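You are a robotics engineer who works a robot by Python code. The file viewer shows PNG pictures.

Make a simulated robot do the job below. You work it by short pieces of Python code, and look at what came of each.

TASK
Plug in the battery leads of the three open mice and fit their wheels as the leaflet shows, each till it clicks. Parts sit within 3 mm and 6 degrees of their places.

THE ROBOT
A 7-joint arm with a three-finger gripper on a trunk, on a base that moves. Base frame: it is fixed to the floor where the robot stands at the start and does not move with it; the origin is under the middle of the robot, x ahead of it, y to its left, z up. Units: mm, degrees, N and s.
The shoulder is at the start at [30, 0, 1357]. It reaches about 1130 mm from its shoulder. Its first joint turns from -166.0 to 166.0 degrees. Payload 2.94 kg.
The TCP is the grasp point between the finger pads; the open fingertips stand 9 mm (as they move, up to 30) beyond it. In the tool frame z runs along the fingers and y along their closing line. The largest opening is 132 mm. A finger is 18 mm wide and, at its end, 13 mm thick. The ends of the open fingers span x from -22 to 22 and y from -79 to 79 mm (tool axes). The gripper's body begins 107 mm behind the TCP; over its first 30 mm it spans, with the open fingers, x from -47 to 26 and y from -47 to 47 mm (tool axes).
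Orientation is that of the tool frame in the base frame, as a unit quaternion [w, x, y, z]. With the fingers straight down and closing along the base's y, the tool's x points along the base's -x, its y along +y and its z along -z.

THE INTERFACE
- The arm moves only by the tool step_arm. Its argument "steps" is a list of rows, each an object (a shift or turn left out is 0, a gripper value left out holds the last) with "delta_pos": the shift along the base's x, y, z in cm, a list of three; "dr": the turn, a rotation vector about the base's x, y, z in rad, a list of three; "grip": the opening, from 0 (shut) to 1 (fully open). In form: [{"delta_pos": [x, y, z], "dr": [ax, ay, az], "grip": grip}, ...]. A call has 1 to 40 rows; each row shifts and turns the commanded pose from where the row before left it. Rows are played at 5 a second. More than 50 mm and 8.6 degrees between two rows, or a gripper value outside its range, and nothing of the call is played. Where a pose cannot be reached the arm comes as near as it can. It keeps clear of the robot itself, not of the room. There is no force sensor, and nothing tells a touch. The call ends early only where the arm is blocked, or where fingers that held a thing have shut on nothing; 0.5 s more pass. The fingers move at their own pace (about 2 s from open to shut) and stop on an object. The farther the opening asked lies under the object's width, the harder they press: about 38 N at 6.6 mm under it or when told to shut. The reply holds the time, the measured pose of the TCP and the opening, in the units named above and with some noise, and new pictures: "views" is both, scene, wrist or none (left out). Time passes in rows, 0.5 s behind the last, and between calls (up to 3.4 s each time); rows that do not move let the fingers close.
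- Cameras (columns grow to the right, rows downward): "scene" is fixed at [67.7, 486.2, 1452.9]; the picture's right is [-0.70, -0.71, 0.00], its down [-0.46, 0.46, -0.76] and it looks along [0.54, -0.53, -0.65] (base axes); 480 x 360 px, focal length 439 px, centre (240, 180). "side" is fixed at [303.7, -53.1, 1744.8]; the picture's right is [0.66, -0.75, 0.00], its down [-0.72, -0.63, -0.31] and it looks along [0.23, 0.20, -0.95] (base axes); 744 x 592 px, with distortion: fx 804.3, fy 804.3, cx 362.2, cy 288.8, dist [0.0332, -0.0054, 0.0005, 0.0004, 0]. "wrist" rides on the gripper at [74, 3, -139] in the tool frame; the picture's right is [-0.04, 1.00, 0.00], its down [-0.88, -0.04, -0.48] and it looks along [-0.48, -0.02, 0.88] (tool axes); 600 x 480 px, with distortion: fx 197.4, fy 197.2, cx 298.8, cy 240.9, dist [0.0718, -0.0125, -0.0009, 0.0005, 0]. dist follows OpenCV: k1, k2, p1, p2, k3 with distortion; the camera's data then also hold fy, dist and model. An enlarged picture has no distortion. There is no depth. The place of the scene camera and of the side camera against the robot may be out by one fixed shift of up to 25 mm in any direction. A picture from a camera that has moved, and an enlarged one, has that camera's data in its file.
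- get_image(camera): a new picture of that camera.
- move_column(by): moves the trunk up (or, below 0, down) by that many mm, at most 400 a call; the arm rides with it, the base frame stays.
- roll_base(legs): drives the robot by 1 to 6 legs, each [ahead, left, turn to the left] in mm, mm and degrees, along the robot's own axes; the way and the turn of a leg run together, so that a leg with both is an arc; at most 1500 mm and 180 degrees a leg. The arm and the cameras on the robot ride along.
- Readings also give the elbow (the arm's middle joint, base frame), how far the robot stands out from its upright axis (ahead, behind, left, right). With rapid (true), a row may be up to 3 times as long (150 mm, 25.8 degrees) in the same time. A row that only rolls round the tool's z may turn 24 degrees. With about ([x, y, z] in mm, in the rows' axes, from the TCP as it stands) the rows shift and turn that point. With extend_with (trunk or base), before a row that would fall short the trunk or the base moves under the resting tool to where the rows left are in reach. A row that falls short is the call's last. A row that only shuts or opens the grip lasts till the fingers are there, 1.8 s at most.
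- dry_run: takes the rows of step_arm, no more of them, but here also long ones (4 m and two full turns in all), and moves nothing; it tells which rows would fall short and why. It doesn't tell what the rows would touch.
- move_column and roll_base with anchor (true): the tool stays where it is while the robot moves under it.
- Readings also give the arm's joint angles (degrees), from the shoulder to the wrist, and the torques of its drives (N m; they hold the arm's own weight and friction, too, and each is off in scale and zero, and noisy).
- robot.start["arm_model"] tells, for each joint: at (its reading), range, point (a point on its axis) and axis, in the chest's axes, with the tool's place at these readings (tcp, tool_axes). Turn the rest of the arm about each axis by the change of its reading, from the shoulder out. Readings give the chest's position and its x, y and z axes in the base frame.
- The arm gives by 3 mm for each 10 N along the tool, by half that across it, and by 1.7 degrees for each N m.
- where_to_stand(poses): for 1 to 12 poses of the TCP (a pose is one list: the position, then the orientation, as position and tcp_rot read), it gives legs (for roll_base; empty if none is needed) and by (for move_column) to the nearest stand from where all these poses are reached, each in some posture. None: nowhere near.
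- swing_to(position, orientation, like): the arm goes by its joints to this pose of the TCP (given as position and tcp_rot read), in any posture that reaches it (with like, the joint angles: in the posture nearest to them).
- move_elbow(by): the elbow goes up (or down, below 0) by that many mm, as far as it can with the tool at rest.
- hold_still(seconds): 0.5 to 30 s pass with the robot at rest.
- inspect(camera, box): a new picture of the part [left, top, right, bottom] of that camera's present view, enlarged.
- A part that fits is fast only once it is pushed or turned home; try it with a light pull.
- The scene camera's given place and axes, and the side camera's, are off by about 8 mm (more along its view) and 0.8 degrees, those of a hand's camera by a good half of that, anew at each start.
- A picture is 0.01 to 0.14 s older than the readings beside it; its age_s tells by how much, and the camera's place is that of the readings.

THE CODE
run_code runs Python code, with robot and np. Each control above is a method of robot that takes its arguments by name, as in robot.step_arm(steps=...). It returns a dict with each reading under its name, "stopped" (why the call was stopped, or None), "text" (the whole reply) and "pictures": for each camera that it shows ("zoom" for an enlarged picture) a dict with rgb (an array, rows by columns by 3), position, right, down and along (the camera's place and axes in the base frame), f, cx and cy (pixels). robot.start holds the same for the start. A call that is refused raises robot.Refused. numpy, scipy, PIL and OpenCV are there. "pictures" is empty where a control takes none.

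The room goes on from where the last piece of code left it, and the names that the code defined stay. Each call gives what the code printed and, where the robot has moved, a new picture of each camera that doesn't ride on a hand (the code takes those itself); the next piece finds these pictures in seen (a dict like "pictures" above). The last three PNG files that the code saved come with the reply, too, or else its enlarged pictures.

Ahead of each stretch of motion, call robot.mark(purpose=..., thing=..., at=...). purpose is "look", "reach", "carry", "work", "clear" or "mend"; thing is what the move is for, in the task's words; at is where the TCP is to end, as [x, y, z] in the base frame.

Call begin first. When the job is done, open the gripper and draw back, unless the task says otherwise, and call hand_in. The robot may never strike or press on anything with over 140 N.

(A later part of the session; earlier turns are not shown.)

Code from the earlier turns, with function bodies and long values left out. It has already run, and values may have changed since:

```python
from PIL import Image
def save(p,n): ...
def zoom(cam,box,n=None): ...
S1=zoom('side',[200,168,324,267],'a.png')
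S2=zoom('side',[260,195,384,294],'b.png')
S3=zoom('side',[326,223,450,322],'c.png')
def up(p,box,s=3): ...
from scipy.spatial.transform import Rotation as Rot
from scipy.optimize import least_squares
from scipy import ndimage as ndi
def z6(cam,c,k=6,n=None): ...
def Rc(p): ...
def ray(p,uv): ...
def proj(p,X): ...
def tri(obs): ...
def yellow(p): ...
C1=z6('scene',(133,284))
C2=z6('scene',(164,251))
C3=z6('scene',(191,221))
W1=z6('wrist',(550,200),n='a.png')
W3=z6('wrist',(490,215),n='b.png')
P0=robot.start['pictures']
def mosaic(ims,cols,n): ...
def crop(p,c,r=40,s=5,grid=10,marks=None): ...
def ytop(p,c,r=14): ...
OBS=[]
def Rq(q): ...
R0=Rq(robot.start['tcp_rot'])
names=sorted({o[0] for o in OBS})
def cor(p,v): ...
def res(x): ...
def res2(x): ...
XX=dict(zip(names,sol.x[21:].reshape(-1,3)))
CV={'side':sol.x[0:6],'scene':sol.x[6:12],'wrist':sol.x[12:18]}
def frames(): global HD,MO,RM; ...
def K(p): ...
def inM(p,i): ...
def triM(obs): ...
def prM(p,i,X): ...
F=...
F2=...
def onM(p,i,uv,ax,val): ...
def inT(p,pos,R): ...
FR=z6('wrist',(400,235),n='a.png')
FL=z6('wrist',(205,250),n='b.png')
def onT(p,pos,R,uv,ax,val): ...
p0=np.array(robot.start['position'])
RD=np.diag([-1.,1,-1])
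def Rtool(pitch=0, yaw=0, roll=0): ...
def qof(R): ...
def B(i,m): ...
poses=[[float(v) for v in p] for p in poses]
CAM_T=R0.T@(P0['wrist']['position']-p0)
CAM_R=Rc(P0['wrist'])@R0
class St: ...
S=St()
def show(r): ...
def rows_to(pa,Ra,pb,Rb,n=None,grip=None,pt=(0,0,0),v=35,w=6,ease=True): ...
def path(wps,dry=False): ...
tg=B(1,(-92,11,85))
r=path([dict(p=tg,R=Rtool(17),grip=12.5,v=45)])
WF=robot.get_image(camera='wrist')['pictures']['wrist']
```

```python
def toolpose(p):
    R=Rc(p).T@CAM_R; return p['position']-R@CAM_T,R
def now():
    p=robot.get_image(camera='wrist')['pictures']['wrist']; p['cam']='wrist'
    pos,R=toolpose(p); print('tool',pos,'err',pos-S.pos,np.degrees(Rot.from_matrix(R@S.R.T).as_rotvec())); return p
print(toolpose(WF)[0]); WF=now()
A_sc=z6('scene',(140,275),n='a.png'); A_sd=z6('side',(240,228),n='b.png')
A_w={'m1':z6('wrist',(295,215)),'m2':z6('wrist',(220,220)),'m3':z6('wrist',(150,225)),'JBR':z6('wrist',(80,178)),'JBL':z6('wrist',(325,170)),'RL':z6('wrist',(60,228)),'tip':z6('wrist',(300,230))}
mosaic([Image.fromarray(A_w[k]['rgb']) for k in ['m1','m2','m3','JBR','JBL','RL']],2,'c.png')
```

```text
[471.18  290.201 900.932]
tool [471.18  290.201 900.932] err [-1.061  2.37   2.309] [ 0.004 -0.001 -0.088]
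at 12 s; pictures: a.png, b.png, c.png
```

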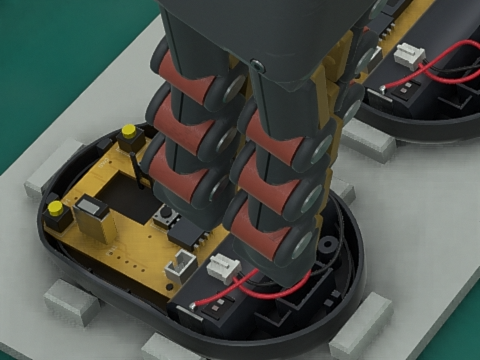

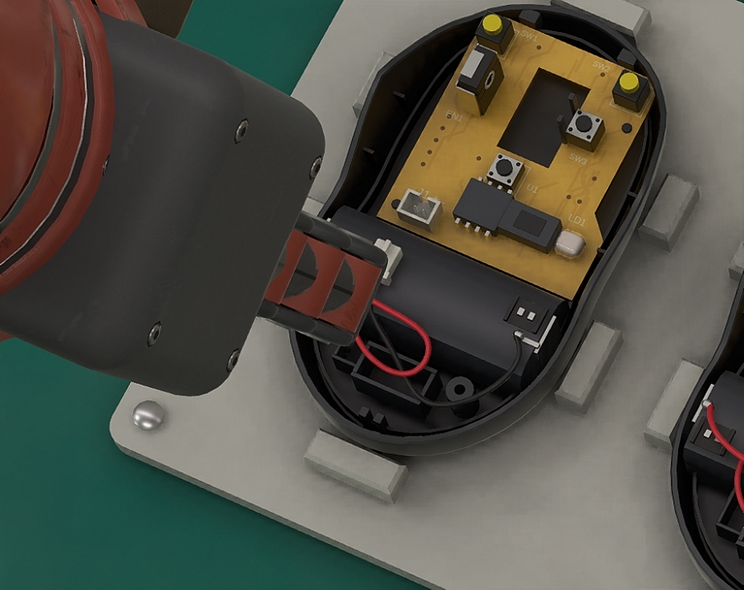

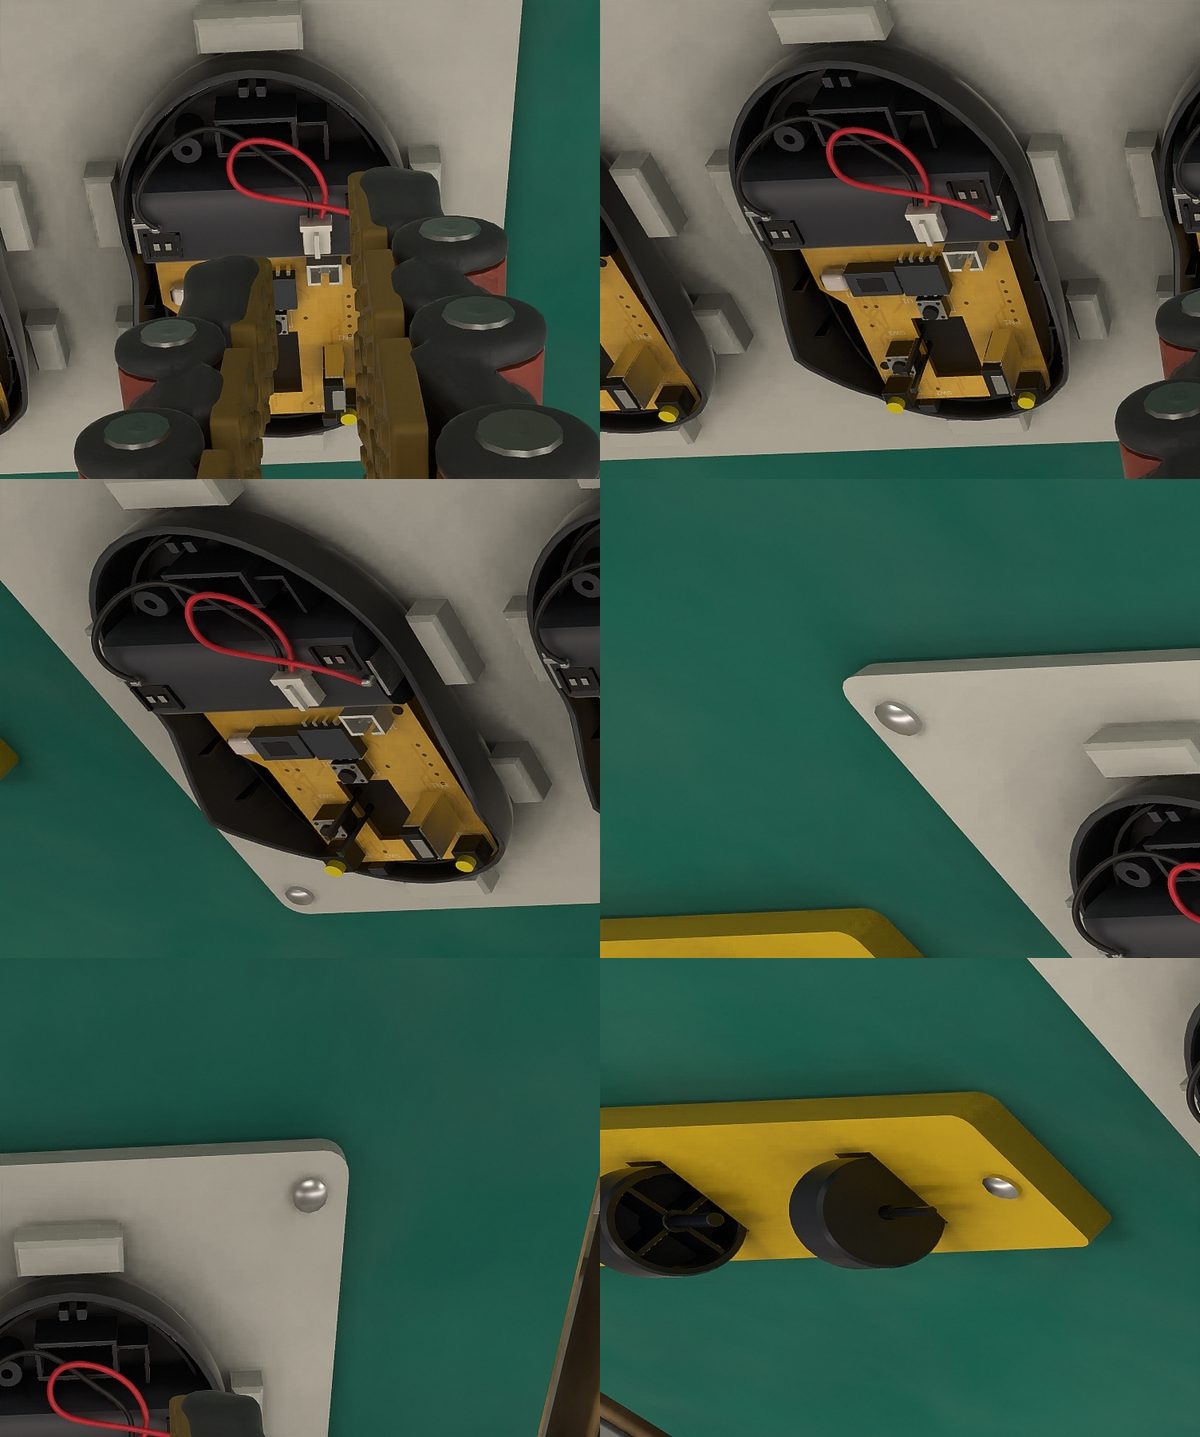

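```python
for p in A_w.values(): p['pose']=1
new=[('Y1L','m1',(349,419)),('Y2L','m2',(427,401)),('Y2R','m2',(295,407)),('Y3L','m3',(464,385)),('Y3R','m3',(334,391))]
ims=[]
for k,m,uv in new[1:]:
    c=ytop(A_w[m],uv); OBS.append((k,A_w[m],c,.6)); ims.append(crop(A_w[m],c,30,5,0,[c]))
for m,uv in [('m3',(299,416)),('JBR',(298,239)),('JBL',(310,236)),('RL',(401,229))]: ims.append(crop(A_w[m],uv,30,5))
mosaic(ims,4,'a.png')
def bright(p,g=0.55):
    q=dict(p); q['rgb']=(255*(p['rgb']/255.)**g).astype(np.uint8); return q
crop(bright(A_w['tip'],.7),(300,200),(220,150),3,20).save('b.png')
crop(bright(A_sc,.7),(255,190),(110,115),5).save('c.png')
```

```text
at 12 s; pictures: a.png, b.png, c.png
```

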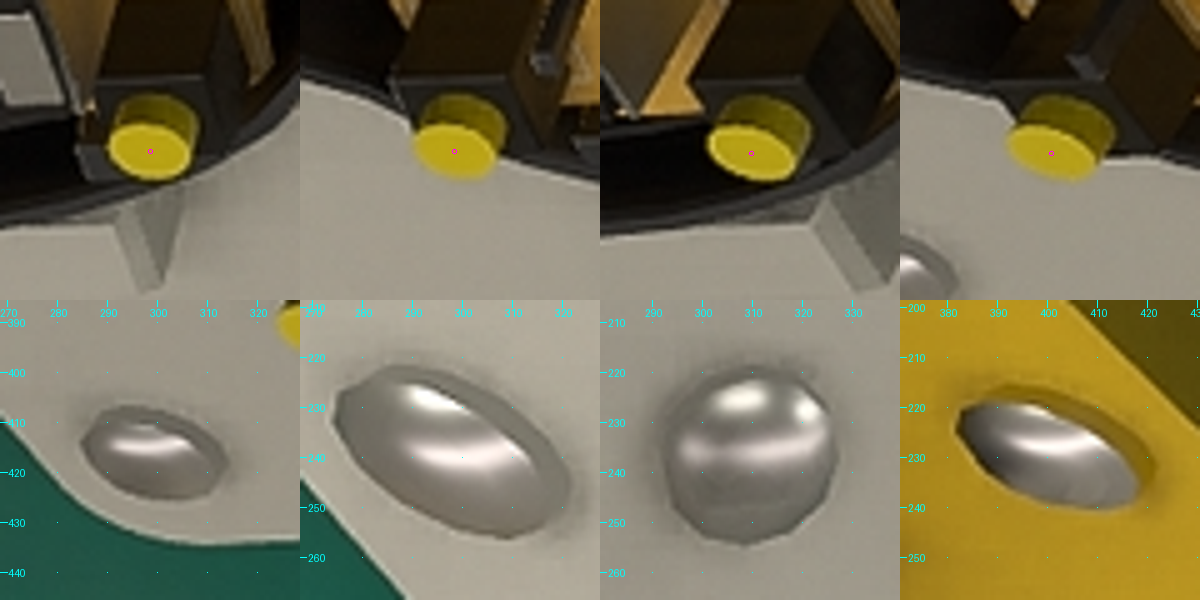

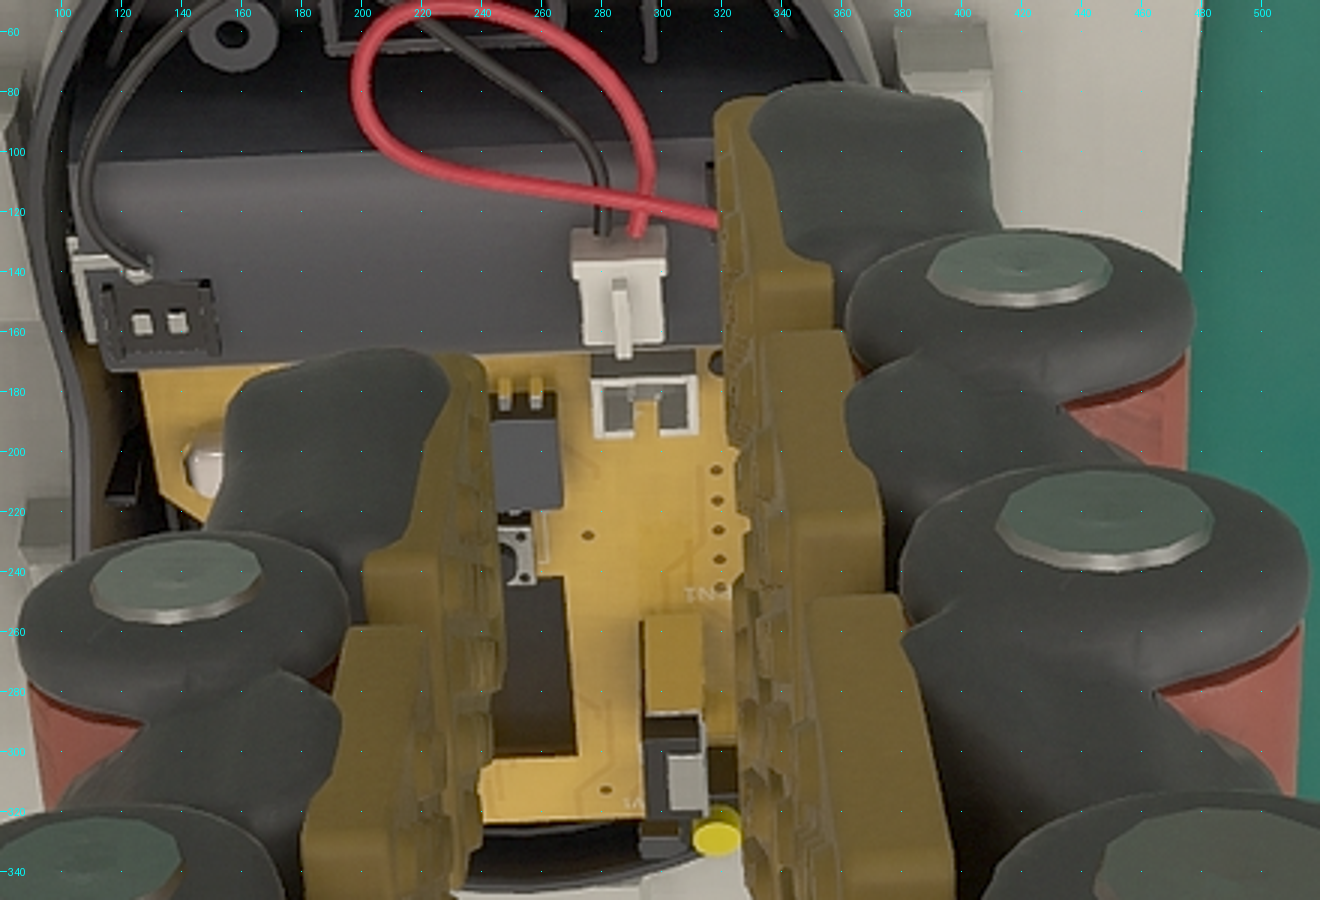

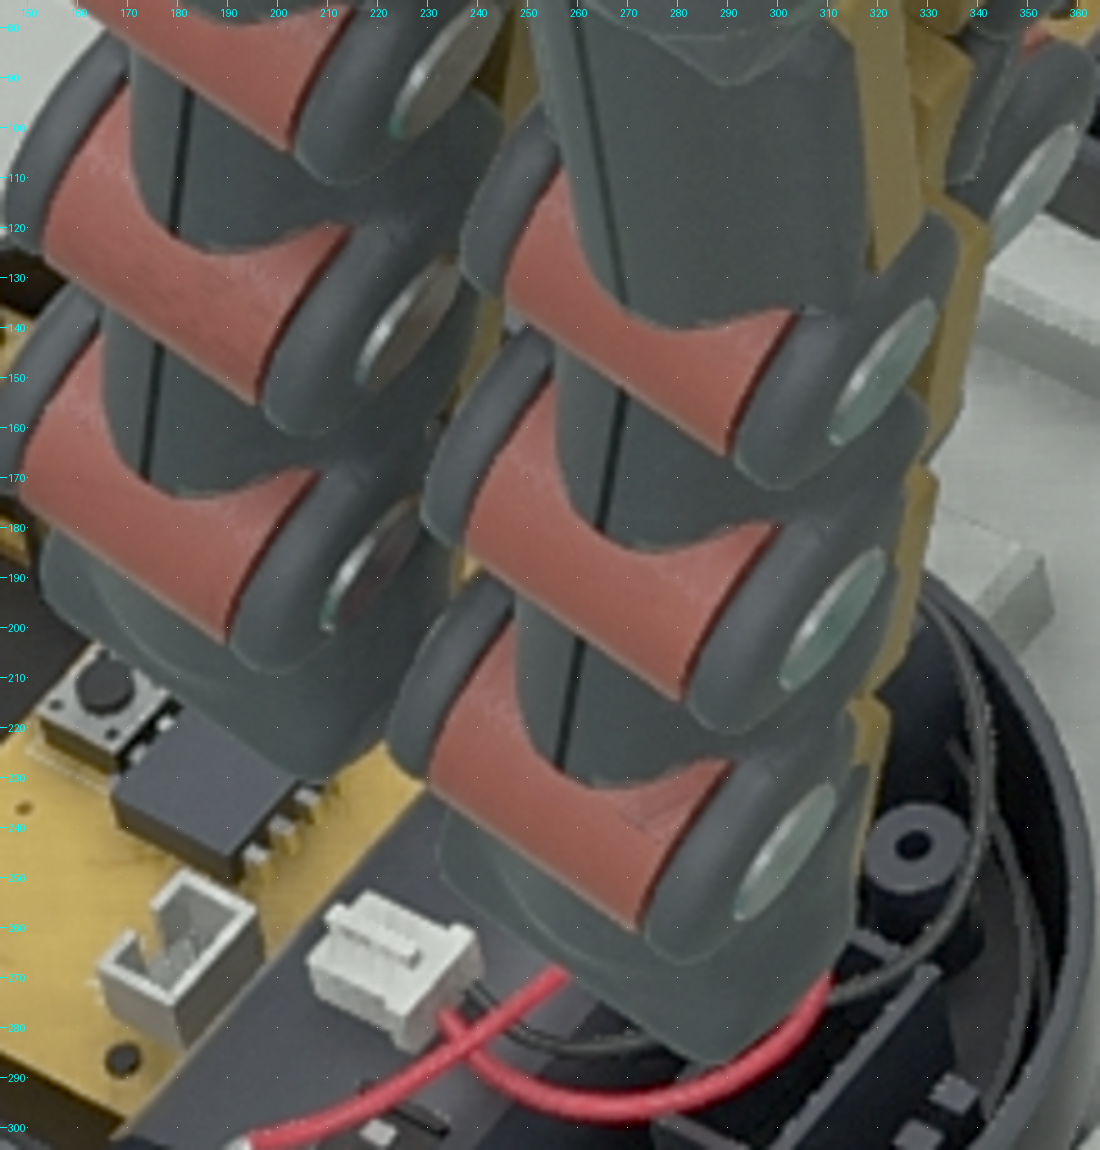

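```python
OBS+=[('JFR',A_w['m3'],(299.4,416.2),1.),('JBR',A_w['JBR'],(298,239.2),1.),('JBL',A_w['JBL'],(309.8,236.8),1.),('RL',A_w['RL'],(401.2,228.4),1.)]
def rv(v): return Rot.from_rotvec(np.radians(v)).as_matrix()
def wristcor(p,he,dp):
    pos,R=toolpose(p); pos=pos+dp[:3]; R=rv(dp[3:])@R
    q=dict(p); q['position']=pos+R@(CAM_T+he[:3]); q['right'],q['down'],q['along']=CAM_R@rv(he[3:]).T@R.T; return q
def BA():
    global XX,CV,HE,DP
    poses=sorted({p['pose'] for n,p,uv,s in OBS if p['cam']=='wrist'}); nP=len(poses); o=21+6*nP
    def res(x):
        cv={'side':x[0:6],'scene':x[6:12]}; he=x[12:18]; sh=x[18:21]; dp=dict(zip(poses,x[21:o].reshape(-1,6))); X=dict(zip(names,x[o:].reshape(-1,3))); r=[]
        for n,p,uv,s in OBS:
            q=wristcor(p,he,dp[p['pose']]) if p['cam']=='wrist' else cor(p,cv[p['cam']])
            r+=list((proj(q,X[n])[0]-np.array(uv)-.5)/s)
        for c in('side','scene'): r+=list((cv[c][:3]-sh)/6)+list(cv[c][3:]/.5)
        r+=list(sh/14)+list(he[:3]/3)+list(he[3:]/.3)
        for d in dp.values(): r+=list(d[:3]/.7)+list(d[3:]/.12)
        for g in (['JFL','JBL','JFR','JBR'],['RL','RR'],['BL','BR'],[k for k in names if k[0]=='Y']):
            z=np.array([X[k][2] for k in g]); r+=list((z-z.mean())/.05)
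        r.append((np.linalg.norm(X['JFL']-X['JFR'])-266)/SC)
        return np.array(r)
    sol=least_squares(res,np.r_[CV['side'],CV['scene'],np.zeros(9+6*nP),np.array([XX[k] for k in names]).ravel()])
    x=sol.x; XX=dict(zip(names,x[o:].reshape(-1,3))); CV={'side':x[0:6],'scene':x[6:12]}; HE=x[12:18]; DP=dict(zip(poses,x[21:o].reshape(-1,6)))
    print('cost',sol.cost,'max',np.abs(sol.fun).max(),CV,'HE',HE,DP,np.linalg.norm(XX['JFL']-XX['JFR'])); frames(); print(np.degrees(HD),MO)
SC=10;BA();SC=.05;BA()
def K(p):
    if p['cam']=='wrist': return wristcor(p,HE,DP[p['pose']])
    return cor(p,CV[p['cam']])
def truetool(p):
    pos,R=toolpose(p); d=DP[p['pose']]; return pos+d[:3],rv(d[3:])@R
tp,tR=truetool(A_w['tip'])
def triT(obs,tp,tR): return tri([(inT(K(p),tp,tR),np.array(uv)+.5) for p,uv in obs])
for k,o in {'cap3':[(A_w['tip'],(419,137.8)),(A_sc,(301.7,245))],'cap2':[(A_w['tip'],(448,221)),(A_sc,(311,198.3))],'cap1':[(A_w['tip'],(488,339)),(A_sc,(321,149))],'pad base outer':[(A_w['tip'],(356,137)),(A_sc,(315,218))]}.items(): print(k,triT(o,tp,tR))
for uv,x in [((318,85),22),((326,82),22),((407,88),21),((333,137),22),((241,170),9),((232,167),9),((158,178),8),((221,231),9)]: print(uv,onT(K(A_w['tip']),tp,tR,uv,0,x))
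FR['pose']=0;FL['pose']=0; t0=truetool(FR)
for uv in [(184,79),(166,197),(159,251),(143,355)]: print('F',onT(K(FR),*t0,uv,2,9),onT(K(FR),*t0,uv,1,66))
for uv in [(372,121),(398,229)]: print('T',onT(K(FL),*t0,uv,2,9),onT(K(FL),*t0,uv,1,-66))
```

```text
cost 7.046829949691277 max 1.0489149683939336 {'side': array([  7.514,  -8.921, -12.297,   0.064,  -0.059,  -0.439]), 'scene': array([-2.832,  1.488, -6.461,  0.194,  0.092, -0.055])} HE [ 3.147  1.56  -2.267 -0.045  0.055  0.238] {0: array([ 0.226,  0.252,  0.429,  0.028, -0.062, -0.04 ]), 1: array([-0.232, -0.243, -0.408, -0.042,  0.054, -0.009])} 266.5854607381054
16.18625661210588 {1: array([563.851, 305.671, 816.448]), 2: array([588.444, 220.945, 816.451]), 3: array([612.986, 136.268, 816.448])}
cost 7.481764886512443 max 1.3927446326550077 {'side': array([  6.819,  -7.72 , -12.815,  -0.009,  -0.038,  -0.424]), 'scene': array([-3.392,  0.719, -7.558,  0.159,  0.08 , -0.042])} HE [ 4.178  1.779 -2.685 -0.016  0.063  0.221] {0: array([ 0.23 ,  0.547,  0.357,  0.026, -0.059, -0.039]), 1: array([-0.234, -0.539, -0.333, -0.044,  0.048, -0.009])} 266.00371794009965
16.22158380235177 {1: array([562.239, 305.073, 817.11 ]), 2: array([586.838, 220.545, 817.111]), 3: array([611.392, 136.039, 817.109])}
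cap3 (array([22.964, 19.15 ,  3.199]), [0.14, 0.14])
cap2 (array([ 22.973,  19.879, -22.844]), [0.17, 0.17])
cap1 (array([ 22.959,  20.521, -48.635]), [0.17, 0.17])
pad base outer (array([21.693, 10.832,  4.952]), [1.21, 1.21])
(318, 85) [22.     6.605 30.103]
(326, 82) [22.     7.833 31.367]
(407, 88) [21.    19.884 29.863]
(333, 137) [22.     8.191  7.827]
(241, 170) [ 9.    -5.804 29.93 ]
(232, 167) [ 9.    -7.266 31.339]
(158, 178) [  8.    -18.876  30.583]
(221, 231) [ 9.    -7.718  7.73 ]
F [22.748 65.85   9.   ] [22.612 66.     9.373]
F [ 5.599 65.822  9.   ] [ 5.386 66.     9.444]
F [-2.865 65.984  9.   ] [-2.887 66.     9.041]
F [-20.367  65.943   9.   ] [-20.459  66.      9.142]
T [  9.607 -64.713   9.   ] [  8.357 -66.     11.759]
T [ -7.963 -65.062   9.   ] [ -9.104 -66.     11.002]
at 12 s; pictures: none, as the robot has not moved
```

```python
crop(bright(S3,.55),(300,330),(130,210),3,20).save('a.png')
crop(bright(A_w['m2'],.55),(300,230),(180,190),3,20).save('b.png')
crop(bright(C1,.55),(245,190),(175,130),4,20).save('c.png')
```

```text
at 12 s; pictures: a.png, b.png, c.png
```

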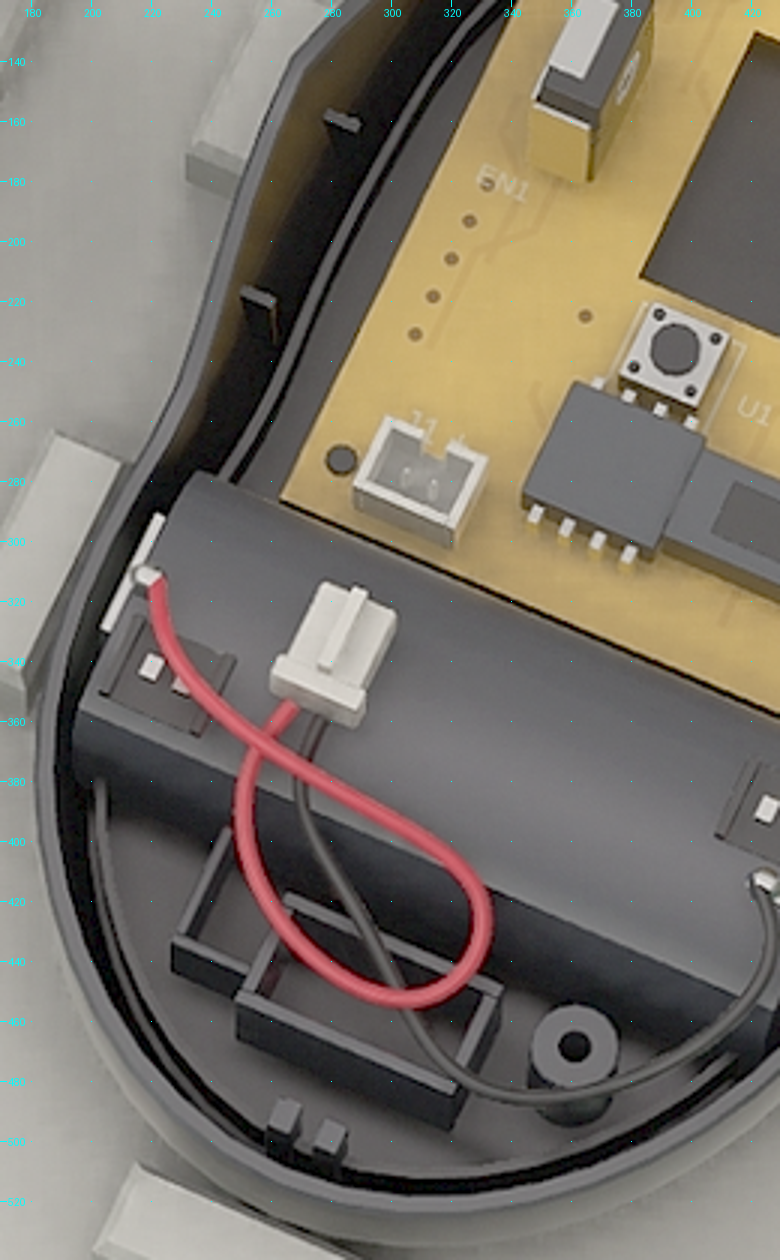

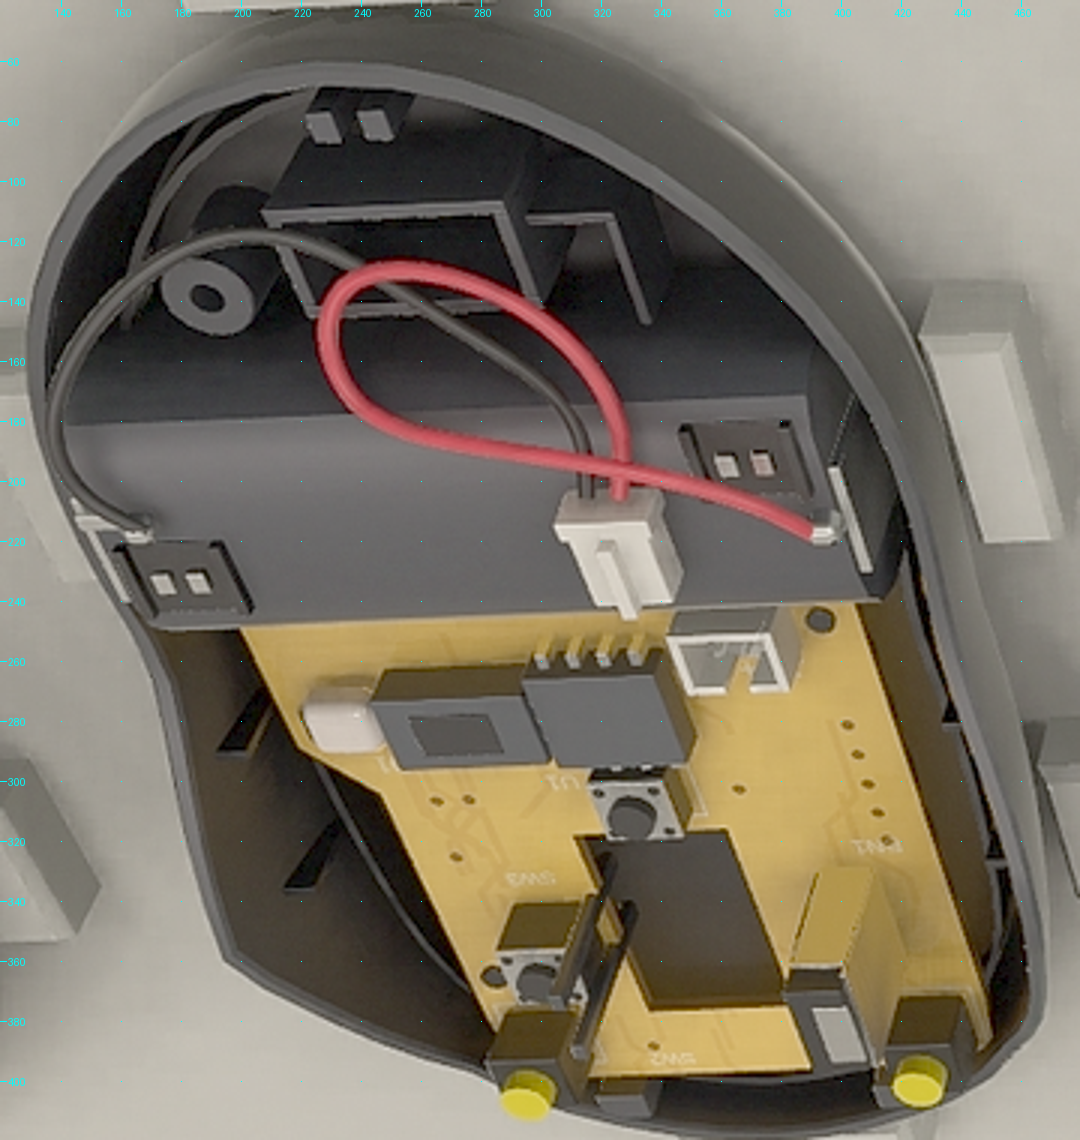

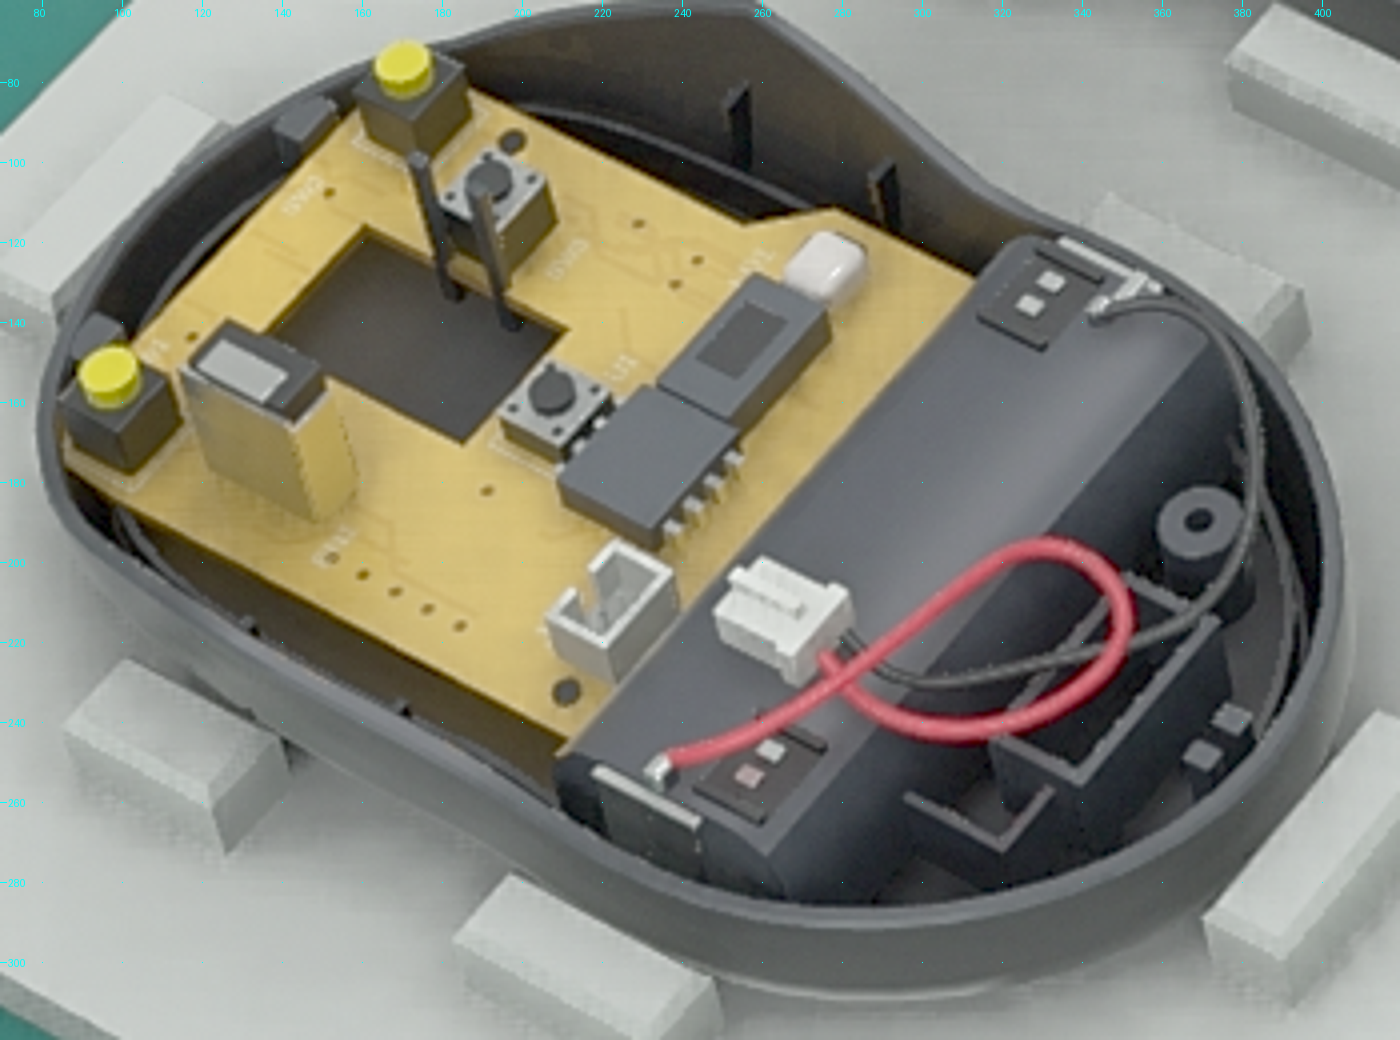

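```python
m2=A_w['m2']
def curve3(pa,ia,A,pb,ib,Bc,zr=(-12,14)):
    from scipy.interpolate import splprep,splev
    tck,_=splprep(np.array(Bc,float).T,s=0,k=min(3,len(Bc)-1)); Bd=np.array(splev(np.linspace(0,1,400),tck)).T
    qa,qb=inM(pa,ia),inM(pb,ib); out=[]
    for a in A:
        c=[tri([(qa,np.array(a)+.5),(qb,b+.5)]) for b in Bd]
        c=[x for x in c if zr[0]<x[0][2]<zr[1]]
        if c: x=min(c,key=lambda x:x[1][0]); out.append(np.r_[x[0],x[1][0]])
    return np.array(out)
rimS=[(290,121),(268,142),(255,170),(243,205),(229,250),(216,277),(200,310),(188,350),(185,390),(193,435),(215,478),(250,508),(300,521)]
rimC=[(81,160),(84,188),(100,204),(140,226),(180,246),(215,268),(250,284),(290,288),(330,283),(370,262),(395,230),(402,195)]
print('rim\n',curve3(S3,3,rimS,C1,1,rimC))
blkS=[(425,417),(426,445),(405,472),(370,484),(335,484),(313,468),(295,438),(275,402),(270,380),(276,358)]
blkW=[(168,216),(148,206),(138,185),(143,160),(163,133),(200,118),(235,127),(270,149),(303,170),(314,190),(315,205)]
b=curve3(S3,3,blkS,m2,2,blkW,(0,12)); print(b,np.linalg.norm(np.diff(b[:,:3],axis=0),axis=1).sum())
redS=[(221,313),(228,338),(257,368),(295,388),(324,409),(330,435),(305,452),(275,440),(253,405),(253,378),(267,355)]
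redW=[(390,217),(360,204),(325,196),(280,189),(248,180),(230,160),(233,138),(258,129),(295,141),(320,170),(327,190),(326,205)]
b=curve3(S3,3,redS,m2,2,redW,(1,11)); print(b,np.linalg.norm(np.diff(b[:,:3],axis=0),axis=1).sum())
for k,o in {'batt rear top L':[(S3,3,(196.5,355)),(m2,2,(387.5,171.5)),(C1,1,(261,272.5))],'rib1 top in':[(S3,3,(259,221)),(C1,1,(170.5,236)),(m2,2,(434,279.5))],'rib2':[(S3,3,(288,161)),(C1,1,(131,215)),(m2,2,(447.5,326))],
 'box BL':[(S3,3,(248,453)),(m2,2,(286,107)),(C1,1,(339,255))],'L corner':[(S3,3,(226.5,434)),(m2,2,(323,111)),(C1,1,(320,272))],'plate top F':[(S3,3,(222,291)),(m2,2,(408,230)),(C1,1,(218,252))],'white sq':[(S3,3,(219.5,341.5)),(m2,2,(373.5,193.5)),(C1,1,(256.7,253.3))],
 'via':[(S3,3,(307.5,231)),(m2,2,(401.5,281)),(C1,1,(184.5,215.7))]}.items(): print(k,*triM(o))
# battery front silhouette: lines in the (u,z) plane
for p,i,uv in [(S3,3,(320,310.5)),(m2,2,(280,246)),(C1,1,(260,189.5)),(W1,1,(470,198.5))]:
    print([onM(p,i,uv,2,z)[0].round(2) for z in (2,0,-2,-4)])
for k,o in {**F,**F2}.items(): print(k,triM(o)[0])
```

```text
rim
 [[-14.266  29.195  -0.578   0.02 ]
 [-21.422  30.925   2.712   0.05 ]
 [-28.134  30.773   2.694   0.04 ]
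 [-35.712  29.99    1.828   0.01 ]
 [-44.89   28.906  -0.824   0.07 ]
 [-50.974  29.018  -1.598   0.03 ]
 [-58.549  29.105  -2.096   0.01 ]
 [-67.152  27.818  -2.684   0.01 ]
 [-75.201  24.775  -2.318   0.   ]
 [-83.126  19.36   -2.464   0.01 ]
 [-89.653  11.517  -1.832   0.01 ]
 [-92.966   2.34    0.207   0.01 ]
 [-90.895  -7.66   -0.627   0.17 ]]
[[-62.092 -21.931   3.397   0.01 ]
 [-67.264 -24.446   3.124   0.   ]
 [-73.2   -22.63    0.021   0.03 ]
 [-78.447 -17.326   0.098   0.   ]
 [-84.374 -12.064  10.67    0.01 ]
 [-81.216  -6.175   0.147   1.14 ]
 [-77.79   -0.782   0.067   2.04 ]
 [-71.282   6.616   0.026   0.68 ]
 [-67.264   9.657   1.412   0.03 ]
 [-63.504  10.052   4.187   0.11 ]] 71.996608186092
[[-59.291  24.069   3.685   0.13 ]
 [-63.936  20.445   5.44    0.02 ]
 [-67.502  12.449   6.135   0.   ]
 [-67.346   4.156   3.468   0.02 ]
 [-68.319  -2.687   1.367   0.02 ]
 [-77.889  -2.831   1.026   0.15 ]
 [-81.935   1.936  10.842   0.92 ]
 [-72.073  11.464   1.044   1.5  ]
 [-70.862  11.827   9.835   0.   ]
 [-63.379  12.098   3.486   0.01 ]] 87.63417023088836
batt rear top L [-68.449  25.303   0.77 ] [0.03, 0.11, 0.1]
rib1 top in [-35.827  26.242  -3.47 ] [0.17, 0.08, 0.24]
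rib2 [-21.473  26.164  -3.404] [0.22, 0.27, 0.48]
box BL [-81.513   7.951  -3.694] [0.09, 0.12, 0.21]
L corner [-78.976  13.863  -5.971] [0.15, 0.05, 0.13]
plate top F [-54.213  26.157   1.723] [0.04, 0.19, 0.16]
white sq [-64.627  21.945   2.872] [0.11, 0.2, 0.13]
via [-32.129  17.023  -7.783] [0.05, 0.14, 0.11]
[np.float64(-49.87), np.float64(-49.23), np.float64(-48.59), np.float64(-47.94)]
[np.float64(-51.71), np.float64(-50.11), np.float64(-48.5), np.float64(-46.89)]
[np.float64(-51.02), np.float64(-49.82), np.float64(-48.62), np.float64(-47.42)]
[np.float64(-51.9), np.float64(-50.5), np.float64(-49.11), np.float64(-47.71)]
sock FL [-39.685  15.666  -3.098]
sock FR [-39.785   8.108  -3.084]
sock BL [-45.29   15.743  -3.197]
sock BR [-45.272   8.153  -3.227]
sock BR bottom [-44.924   8.474  -8.362]
sock BL bottom [-45.168  15.573  -7.795]
plug nose top L [-55.028  13.584   5.34 ]
plug nose top R [-54.962   8.247   5.164]
plug nose bot R [-55.218   8.339   1.887]
fl back top L [-62.492  14.094   5.592]
fl back top R [-62.465   7.757   5.563]
fl front top L [-61.141  14.083   5.818]
fl back bot R [-62.538   7.743   1.986]
fl back bot L [-62.323  14.032   1.785]
rib top front R [-54.855  10.412   6.487]
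pcb BL [-46.389  19.56   -6.393]
hole [-12.018  10.408   0.357]
enc top BR [-16.572  10.555   4.875]
enc top FR [-7.638 10.607  4.855]
enc bot BR [-17.114  10.615  -7.986]
enc bot FR [-7.282 10.357 -7.629]
post F [-9.407 -7.703  3.242]
post B [-14.908  -7.692   3.141]
SW3 [-12.    -11.293  -1.355]
cut FR [-2.121 -7.132 -8.037]
cut BR [-21.85   -7.212  -8.031]
cut BL [-21.635   4.566  -8.363]
cut FL [-2.213  4.75  -7.884]
SWc [-27.027  -0.075  -3.642]
wall peak L [-20.253  31.767   3.235]
wall peak R [-13.504 -30.919   3.568]
term L [-59.432  24.482   3.834]
term R [-62.292 -22.327   4.563]
IC top FL [-32.042   5.263  -3.313]
IC top BL [-40.344   5.461  -4.803]
at 12 s; pictures: none, as the robot has not moved
```

```python
def blob(p,c,kind,scale,win=4):
    # scale: px per mm
    if kind=='Y':
        r=int(2.2*scale+win)
        if c[0]+r>=p['rgb'].shape[1] or c[1]+r>=p['rgb'].shape[0]: return None
        return ytop(p,c,r)
    r=int(win+1.6*scale+2); l,t=int(round(c[0]))-r,int(round(c[1]))-r
    if l<0 or t<0 or l+2*r+1>p['rgb'].shape[1] or t+2*r+1>p['rgb'].shape[0]: return None
    a=p['rgb'][t:t+2*r+1,l:l+2*r+1].astype(float)
    yy,xx=np.mgrid[:2*r+1,:2*r+1]; dd=np.hypot(xx+l-c[0],yy+t-c[1])
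    g=-a[...,0] if kind=='V' else a[...,0]
    s=ndi.gaussian_filter(g,.25*scale)-ndi.gaussian_filter(g,.6*scale); s[dd>win]=-1e9
    j,i=np.unravel_index(s.argmax(),s.shape)
    if dd[j,i]>win-.8: return None
    d2=np.hypot(xx-i,yy-j)
    if kind=='V':
        ring=(d2>.8*scale)&(d2<1.05*scale); bg=np.median(g[ring])
        if -bg<115 or np.percentile(g[ring],92)-bg>22 or g[j,i]-bg<35: return None
        thr=bg+.4*(g[j,i]-bg); lim=.85*scale
    else:
        if g[j,i]<125: return None
        thr=.8*np.median(g[d2<.3*scale]); lim=1.4*scale
    L,n=ndi.label(g>thr); m=L==L[j,i]
    if L[j,i]==0 or d2[m].max()>lim: return None
    w=(g-thr)*m if kind=='V' else np.clip((g-thr)/12,0,1)*m
    return (l+(w*xx).sum()/w.sum(),t+(w*yy).sum()/w.sum())
LMK=[('Y',np.array([0,16.,0])),('Y',np.array([0,-16.,0]))]
for uv in [(307.5,231),(313.5,218),(319.7,205.5),(325.8,193),(364.5,225),(459,265.5),(470,269.5),(484,246),(425,112)]: LMK.append(('V',onM(S3,3,uv,2,-7.9)))
for uv in [(219.5,341.5),(426,389),(437,394)]: LMK.append(('W',onM(S3,3,uv,2,2.87)))
views=[(S1,1),(S2,2),(S3,3),(C1,1),(C2,2),(C3,3),(W1,1),(W1,2),(W3,3),(A_w['m1'],1),(A_w['m2'],2),(A_w['m3'],3)]
def pxmm(q,X): return q['f']/((X-q['position'])@q['along'])
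for it in range(2):
  for j,(kind,X) in enumerate(LMK):
    obs=[]
    for p,i in views:
        c=prM(p,i,X)[0]; b=blob(p,c,kind,pxmm(inM(p,i),X),3)
        if b is not None and np.hypot(*(b-c))<(2.5,1.0)[it]: obs.append((p,i,b))
    if len(obs)>2:
        X2,e=triM(obs); LMK[j]=(kind,X2)
        if it: print(kind,X2,e)
    elif it: print('none',kind,X)
```

```text
Y [-0.001 15.994  0.022] [0.03, 0.03, 0.03, 0.04, 0.03, 0.03, 0.09, 0.09, 0.01, 0.08, 0.01, 0.05]
Y [  0.015 -16.012  -0.02 ] [0.02, 0.04, 0.04, 0.01, 0.07, 0.1, 0.09, 0.07, 0.08, 0.04, 0.03]
V [-31.974  17.014  -8.053] [0.02, 0.05, 0.02, 0.03, 0.05, 0.03, 0.07, 0.03, 0.03, 0.08, 0.03, 0.03]
V [-28.977  17.013  -8.007] [0.02, 0.03, 0.03, 0.04, 0.04, 0.02, 0.11, 0.03, 0.07, 0.02, 0.04]
V [-25.962  17.01   -7.994] [0.01, 0.04, 0.02, 0.03, 0.02, 0.02, 0.05, 0.02, 0.01, 0.07, 0.01, 0.04]
V [-22.94   17.015  -8.031] [0.01, 0.03, 0.02, 0.02, 0.05, 0.01, 0.05, 0.03, 0.06, 0.05, 0.03, 0.02]
V [-25.945   6.99   -8.014] [0.01, 0.05, 0.04, 0.03, 0.01, 0.03, 0.05, 0.07, 0.04, 0.02, 0.02]
V [-25.957 -14.05   -8.04 ] [0.01, 0.05, 0.02, 0.05, 0.03, 0.05, 0.09, 0.04, 0.09, 0.02, 0.03]
V [-25.952 -16.547  -8.062] [0.01, 0.04, 0.03, 0.06, 0.05, 0.01, 0.06, 0.04, 0.04, 0.02, 0.02]
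V [-19.994 -17.047  -8.058] [0.01, 0.03, 0.02, 0.04, 0.05, 0.02, 0.01, 0.05, 0.06, 0.03, 0.02]
none V [ 1.794  5.789 -7.9  ]
W [-64.514  21.886   2.814] [0.03, 0.01, 0.04, 0.02, 0.02]
W [-56.519 -19.652   2.662] [0.07, 0.09, 0.1, 0.18, 0.09, 0.1, 0.06, 0.34, 0.06, 0.09]
W [-56.507 -22.035   2.746] [0.02, 0.06, 0.08, 0.06, 0.06, 0.08, 0.1, 0.08, 0.08, 0.02]
at 12 s; pictures: none, as the robot has not moved
```

```python
LMK=[l for j,l in enumerate(LMK) if j!=10]
for uv in [(385.5,145)]: print('cap3 open',onT(K(FR),*t0,uv,0,22.96))
print('thumb cap open',onT(K(FL),*t0,(182,214),0,10.3))
S.dp=DP[1].copy(); S.n=1
def locate(mice=(1,2,3),verbose=True):
    S.n+=1; n=S.n; DP[n]=S.dp.copy()
    wf=robot.get_image(camera='wrist')['pictures']['wrist']; wf['cam']='wrist'; wf['pose']=n
    pics=[]
    for i in mice:
        for c in ([-12,0,-4],[-48,0,-3]):
            uv=prM(wf,i,c)[0]
            if 5<uv[0]<595 and 5<uv[1]<400:
                p=z6('wrist',uv); p['pose']=n; pics.append((p,i))
    tipuv=(297,212); tip=z6('wrist',tipuv); tip['pose']=n
    def solve(obs,sp):
        def res(d):
            DP[n]=d; q={id(p):inM(p,i) for p,i in pics}
            return np.concatenate([(proj(q[id(p)],X)[0]-.5-b)/.4 for p,i,X,b in obs]+[d[:3]/1.5,d[3:]/sp])
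        s=least_squares(res,DP[n],loss='soft_l1'); DP[n]=s.x; return s.fun[:-6].reshape(-1,2)*.4
    for stage,win in enumerate((12,5,3)):
        obs=[]
        for p,i in pics:
            q=inM(p,i)
            for kind,X in LMK:
                if stage==0 and kind!='Y': continue
                c=proj(q,X)[0]-.5; b=blob(p,c,kind,pxmm(q,X),win)
                if b is not None and np.hypot(*(b-c))<(win+6,win,1.6)[stage]: obs.append((p,i,X,np.array(b)))
        e=solve(obs,(.05,.2,.3)[stage])
    S.dp=DP[n].copy(); tp,tR=truetool(wf); S.tp,S.tR,S.wf,S.tip,S.pics=tp,tR,wf,tip,pics
    if verbose:
        print('locate',n,'dp',DP[n].round(2),'|',[(i,sum(o[1]==i for o in obs),e[[o[1]==i for o in obs]].mean(0).round(2).tolist()) for i in mice if any(o[1]==i for o in obs)],'rms',np.sqrt((e**2).mean()).round(2))
        print('  true-cmd (M)',(RM.T@(tp+tR@[0,0,30]-S.pos-S.R@[0,0,30])).round(2),(RM.T@np.degrees(Rot.from_matrix(tR@S.R.T).as_rotvec())).round(2))
    return tip
def T2M(i,x): return RM.T@(S.tp+S.tR@np.array(x,float)-MO[i])
def M2T(i,m): return S.tR.T@(B(i,m)-S.tp)
def aim(i,m,pt,R):
    # commanded pose that puts tool point pt at mouse point m, with the last measured offset taken out
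    pt=np.array(pt,float); Rcmd=S.oR.T@R
    return dict(p=B(i,m)-S.off-Rcmd@pt,R=Rcmd,pt=pt)
def takeoff():
    S.off=S.tp+S.tR@[0,0,30]-S.pos-S.R@[0,0,30]; S.oR=S.tR@S.R.T
locate(); takeoff()
PIN=np.array([-5.7,0.4,29.6])
print(T2M(1,PIN))
r=path([aim(1,(-61.85-2.5,10.93,3.5+12),PIN,Rtool(12))|dict(n=7)])
tip=locate(); print(T2M(1,PIN)); save(tip,'a.png')
def fx(cam,i,m,n=None): return z6(cam,prM(P0[cam],i,m)[0],n=n)
B_sd=fx('side',1,(-62,11,20),'b.png'); B_sc=fx('scene',1,(-62,11,25),'c.png')
```

```text
cap3 open [ 22.96   79.747 -15.986]
thumb cap open [ 10.3   -78.294 -17.296]
locate 2 dp [-0.31 -0.49 -0.31 -0.05  0.04 -0.02] | [(1, 14, [0.03, -0.05]), (2, 22, [-0.02, 0.05]), (3, 20, [-0.01, -0.03])] rms 0.1
  true-cmd (M) [-0.81  2.16  1.99] [-0.03  0.05 -0.1 ]
[-77.937  11.187  56.858]
t 13.5 stop None pos [486.0, 292.9, 858.3] err [-1.62  0.86 -0.08] rot err [-0.32 -0.42  0.06] w 12.1 
  q [-34.7, 4.5, 33.1, 102.5, -8.6, 28.2, 25.4] tau [1.17, -17.02, -19.49, -10.09, 0.32, -0.83, 0.08] chest [3.4, 2.1, 1039.9]
locate 3 dp [ 0.19 -0.51  1.21 -0.03 -0.06 -0.01] | [(1, 4, [0.02, -0.1]), (2, 23, [0.0, 0.02]), (3, 20, [-0.01, -0.01])] rms 0.09
  true-cmd (M) [-0.35  1.47  1.75] [-0.22 -0.23 -0.02]
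[-63.897  10.249  15.283]
at 13 s; pictures: scene, side, a.png, b.png, c.png
```

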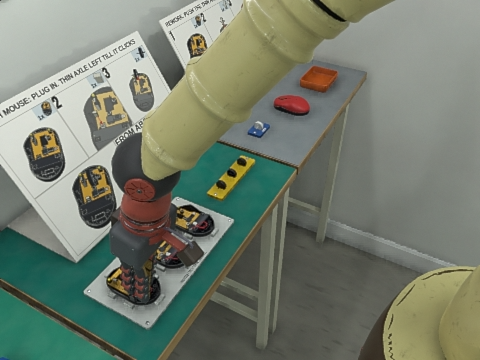

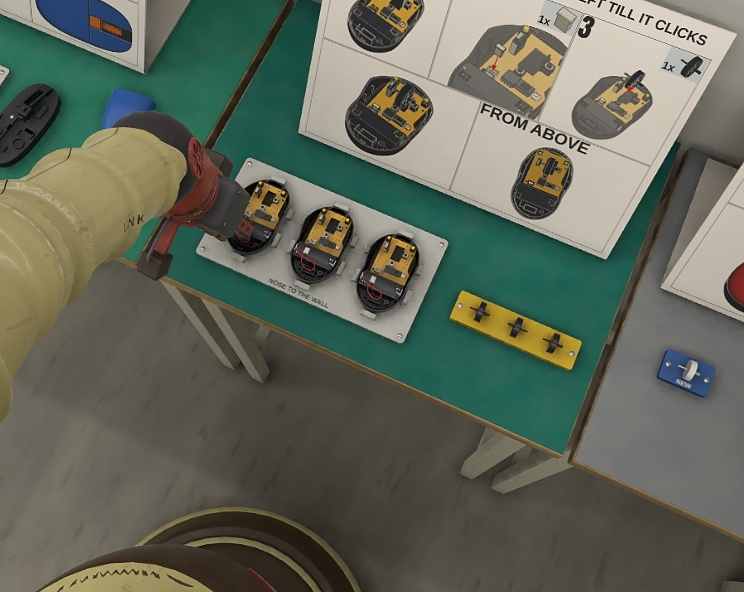

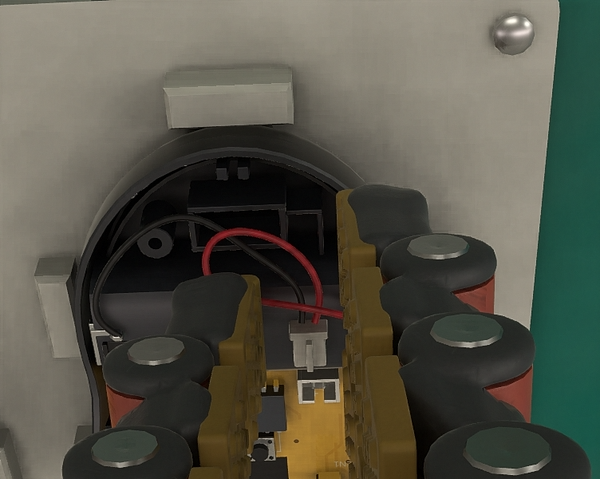

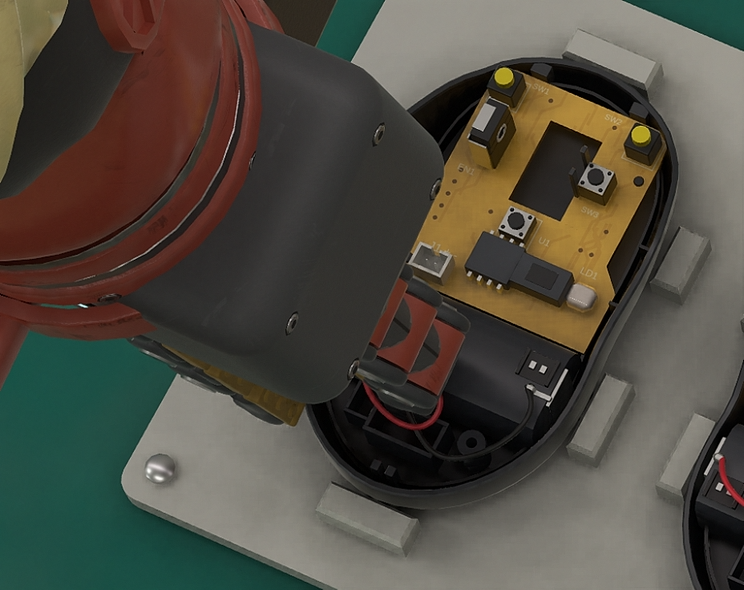

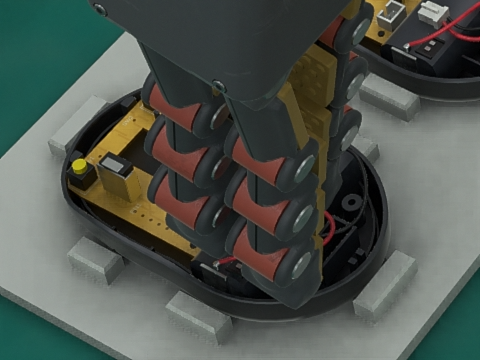

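```python
PIN=np.array([-5.7,0.4,30.3]); takeoff()
r=path([aim(1,(-61.85,10.93,3.6),PIN,Rtool(12))|dict(n=6,grip=9.3)])
tip=locate(); print(T2M(1,PIN))
def boxpts(c,h,R=np.eye(3)):
    return np.array([np.array(c)+R@(np.array(h)*[a,b,d]) for a in(-1,1) for b in(-1,1) for d in(-1,1)])
mk=prM(tip,1,np.r_[boxpts((-61.85,10.93,3.75),(.65,3.2,2)),boxpts((-42.5,11.93,-3.08),(2.8,3.8,0))])
crop(bright(tip,.8),(305,250),(90,80),6,20,mk).save('a.png')
B_sc=fx('scene',1,(-62,11,15)); crop(bright(B_sc,.6),(240,190),(130,110),4,20).save('b.png')
```

```text
t 15.0 stop None pos [486.3, 293.5, 849.3] err [-3.1   0.3   1.84] rot err [-0.02 -0.21  0.09] w 8.5 
  q [-34.4, 5.6, 33.5, 102.0, -7.6, 27.5, 24.5] tau [1.19, -16.0, -18.93, -10.11, 0.34, -1.12, 0.08] chest [2.9, 1.8, 1040.0]
locate 4 dp [-0.56  0.26 -0.56  0.03 -0.02 -0.01] | [(1, 2, [-0.02, -1.7]), (2, 22, [0.03, 0.06]), (3, 20, [-0.02, -0.02])] rms 0.28
  true-cmd (M) [-0.91  1.35  3.09] [-0.04 -0.1   0.1 ]
[-62.408  10.816   4.945]
at 15 s; pictures: scene, side, a.png, b.png
```

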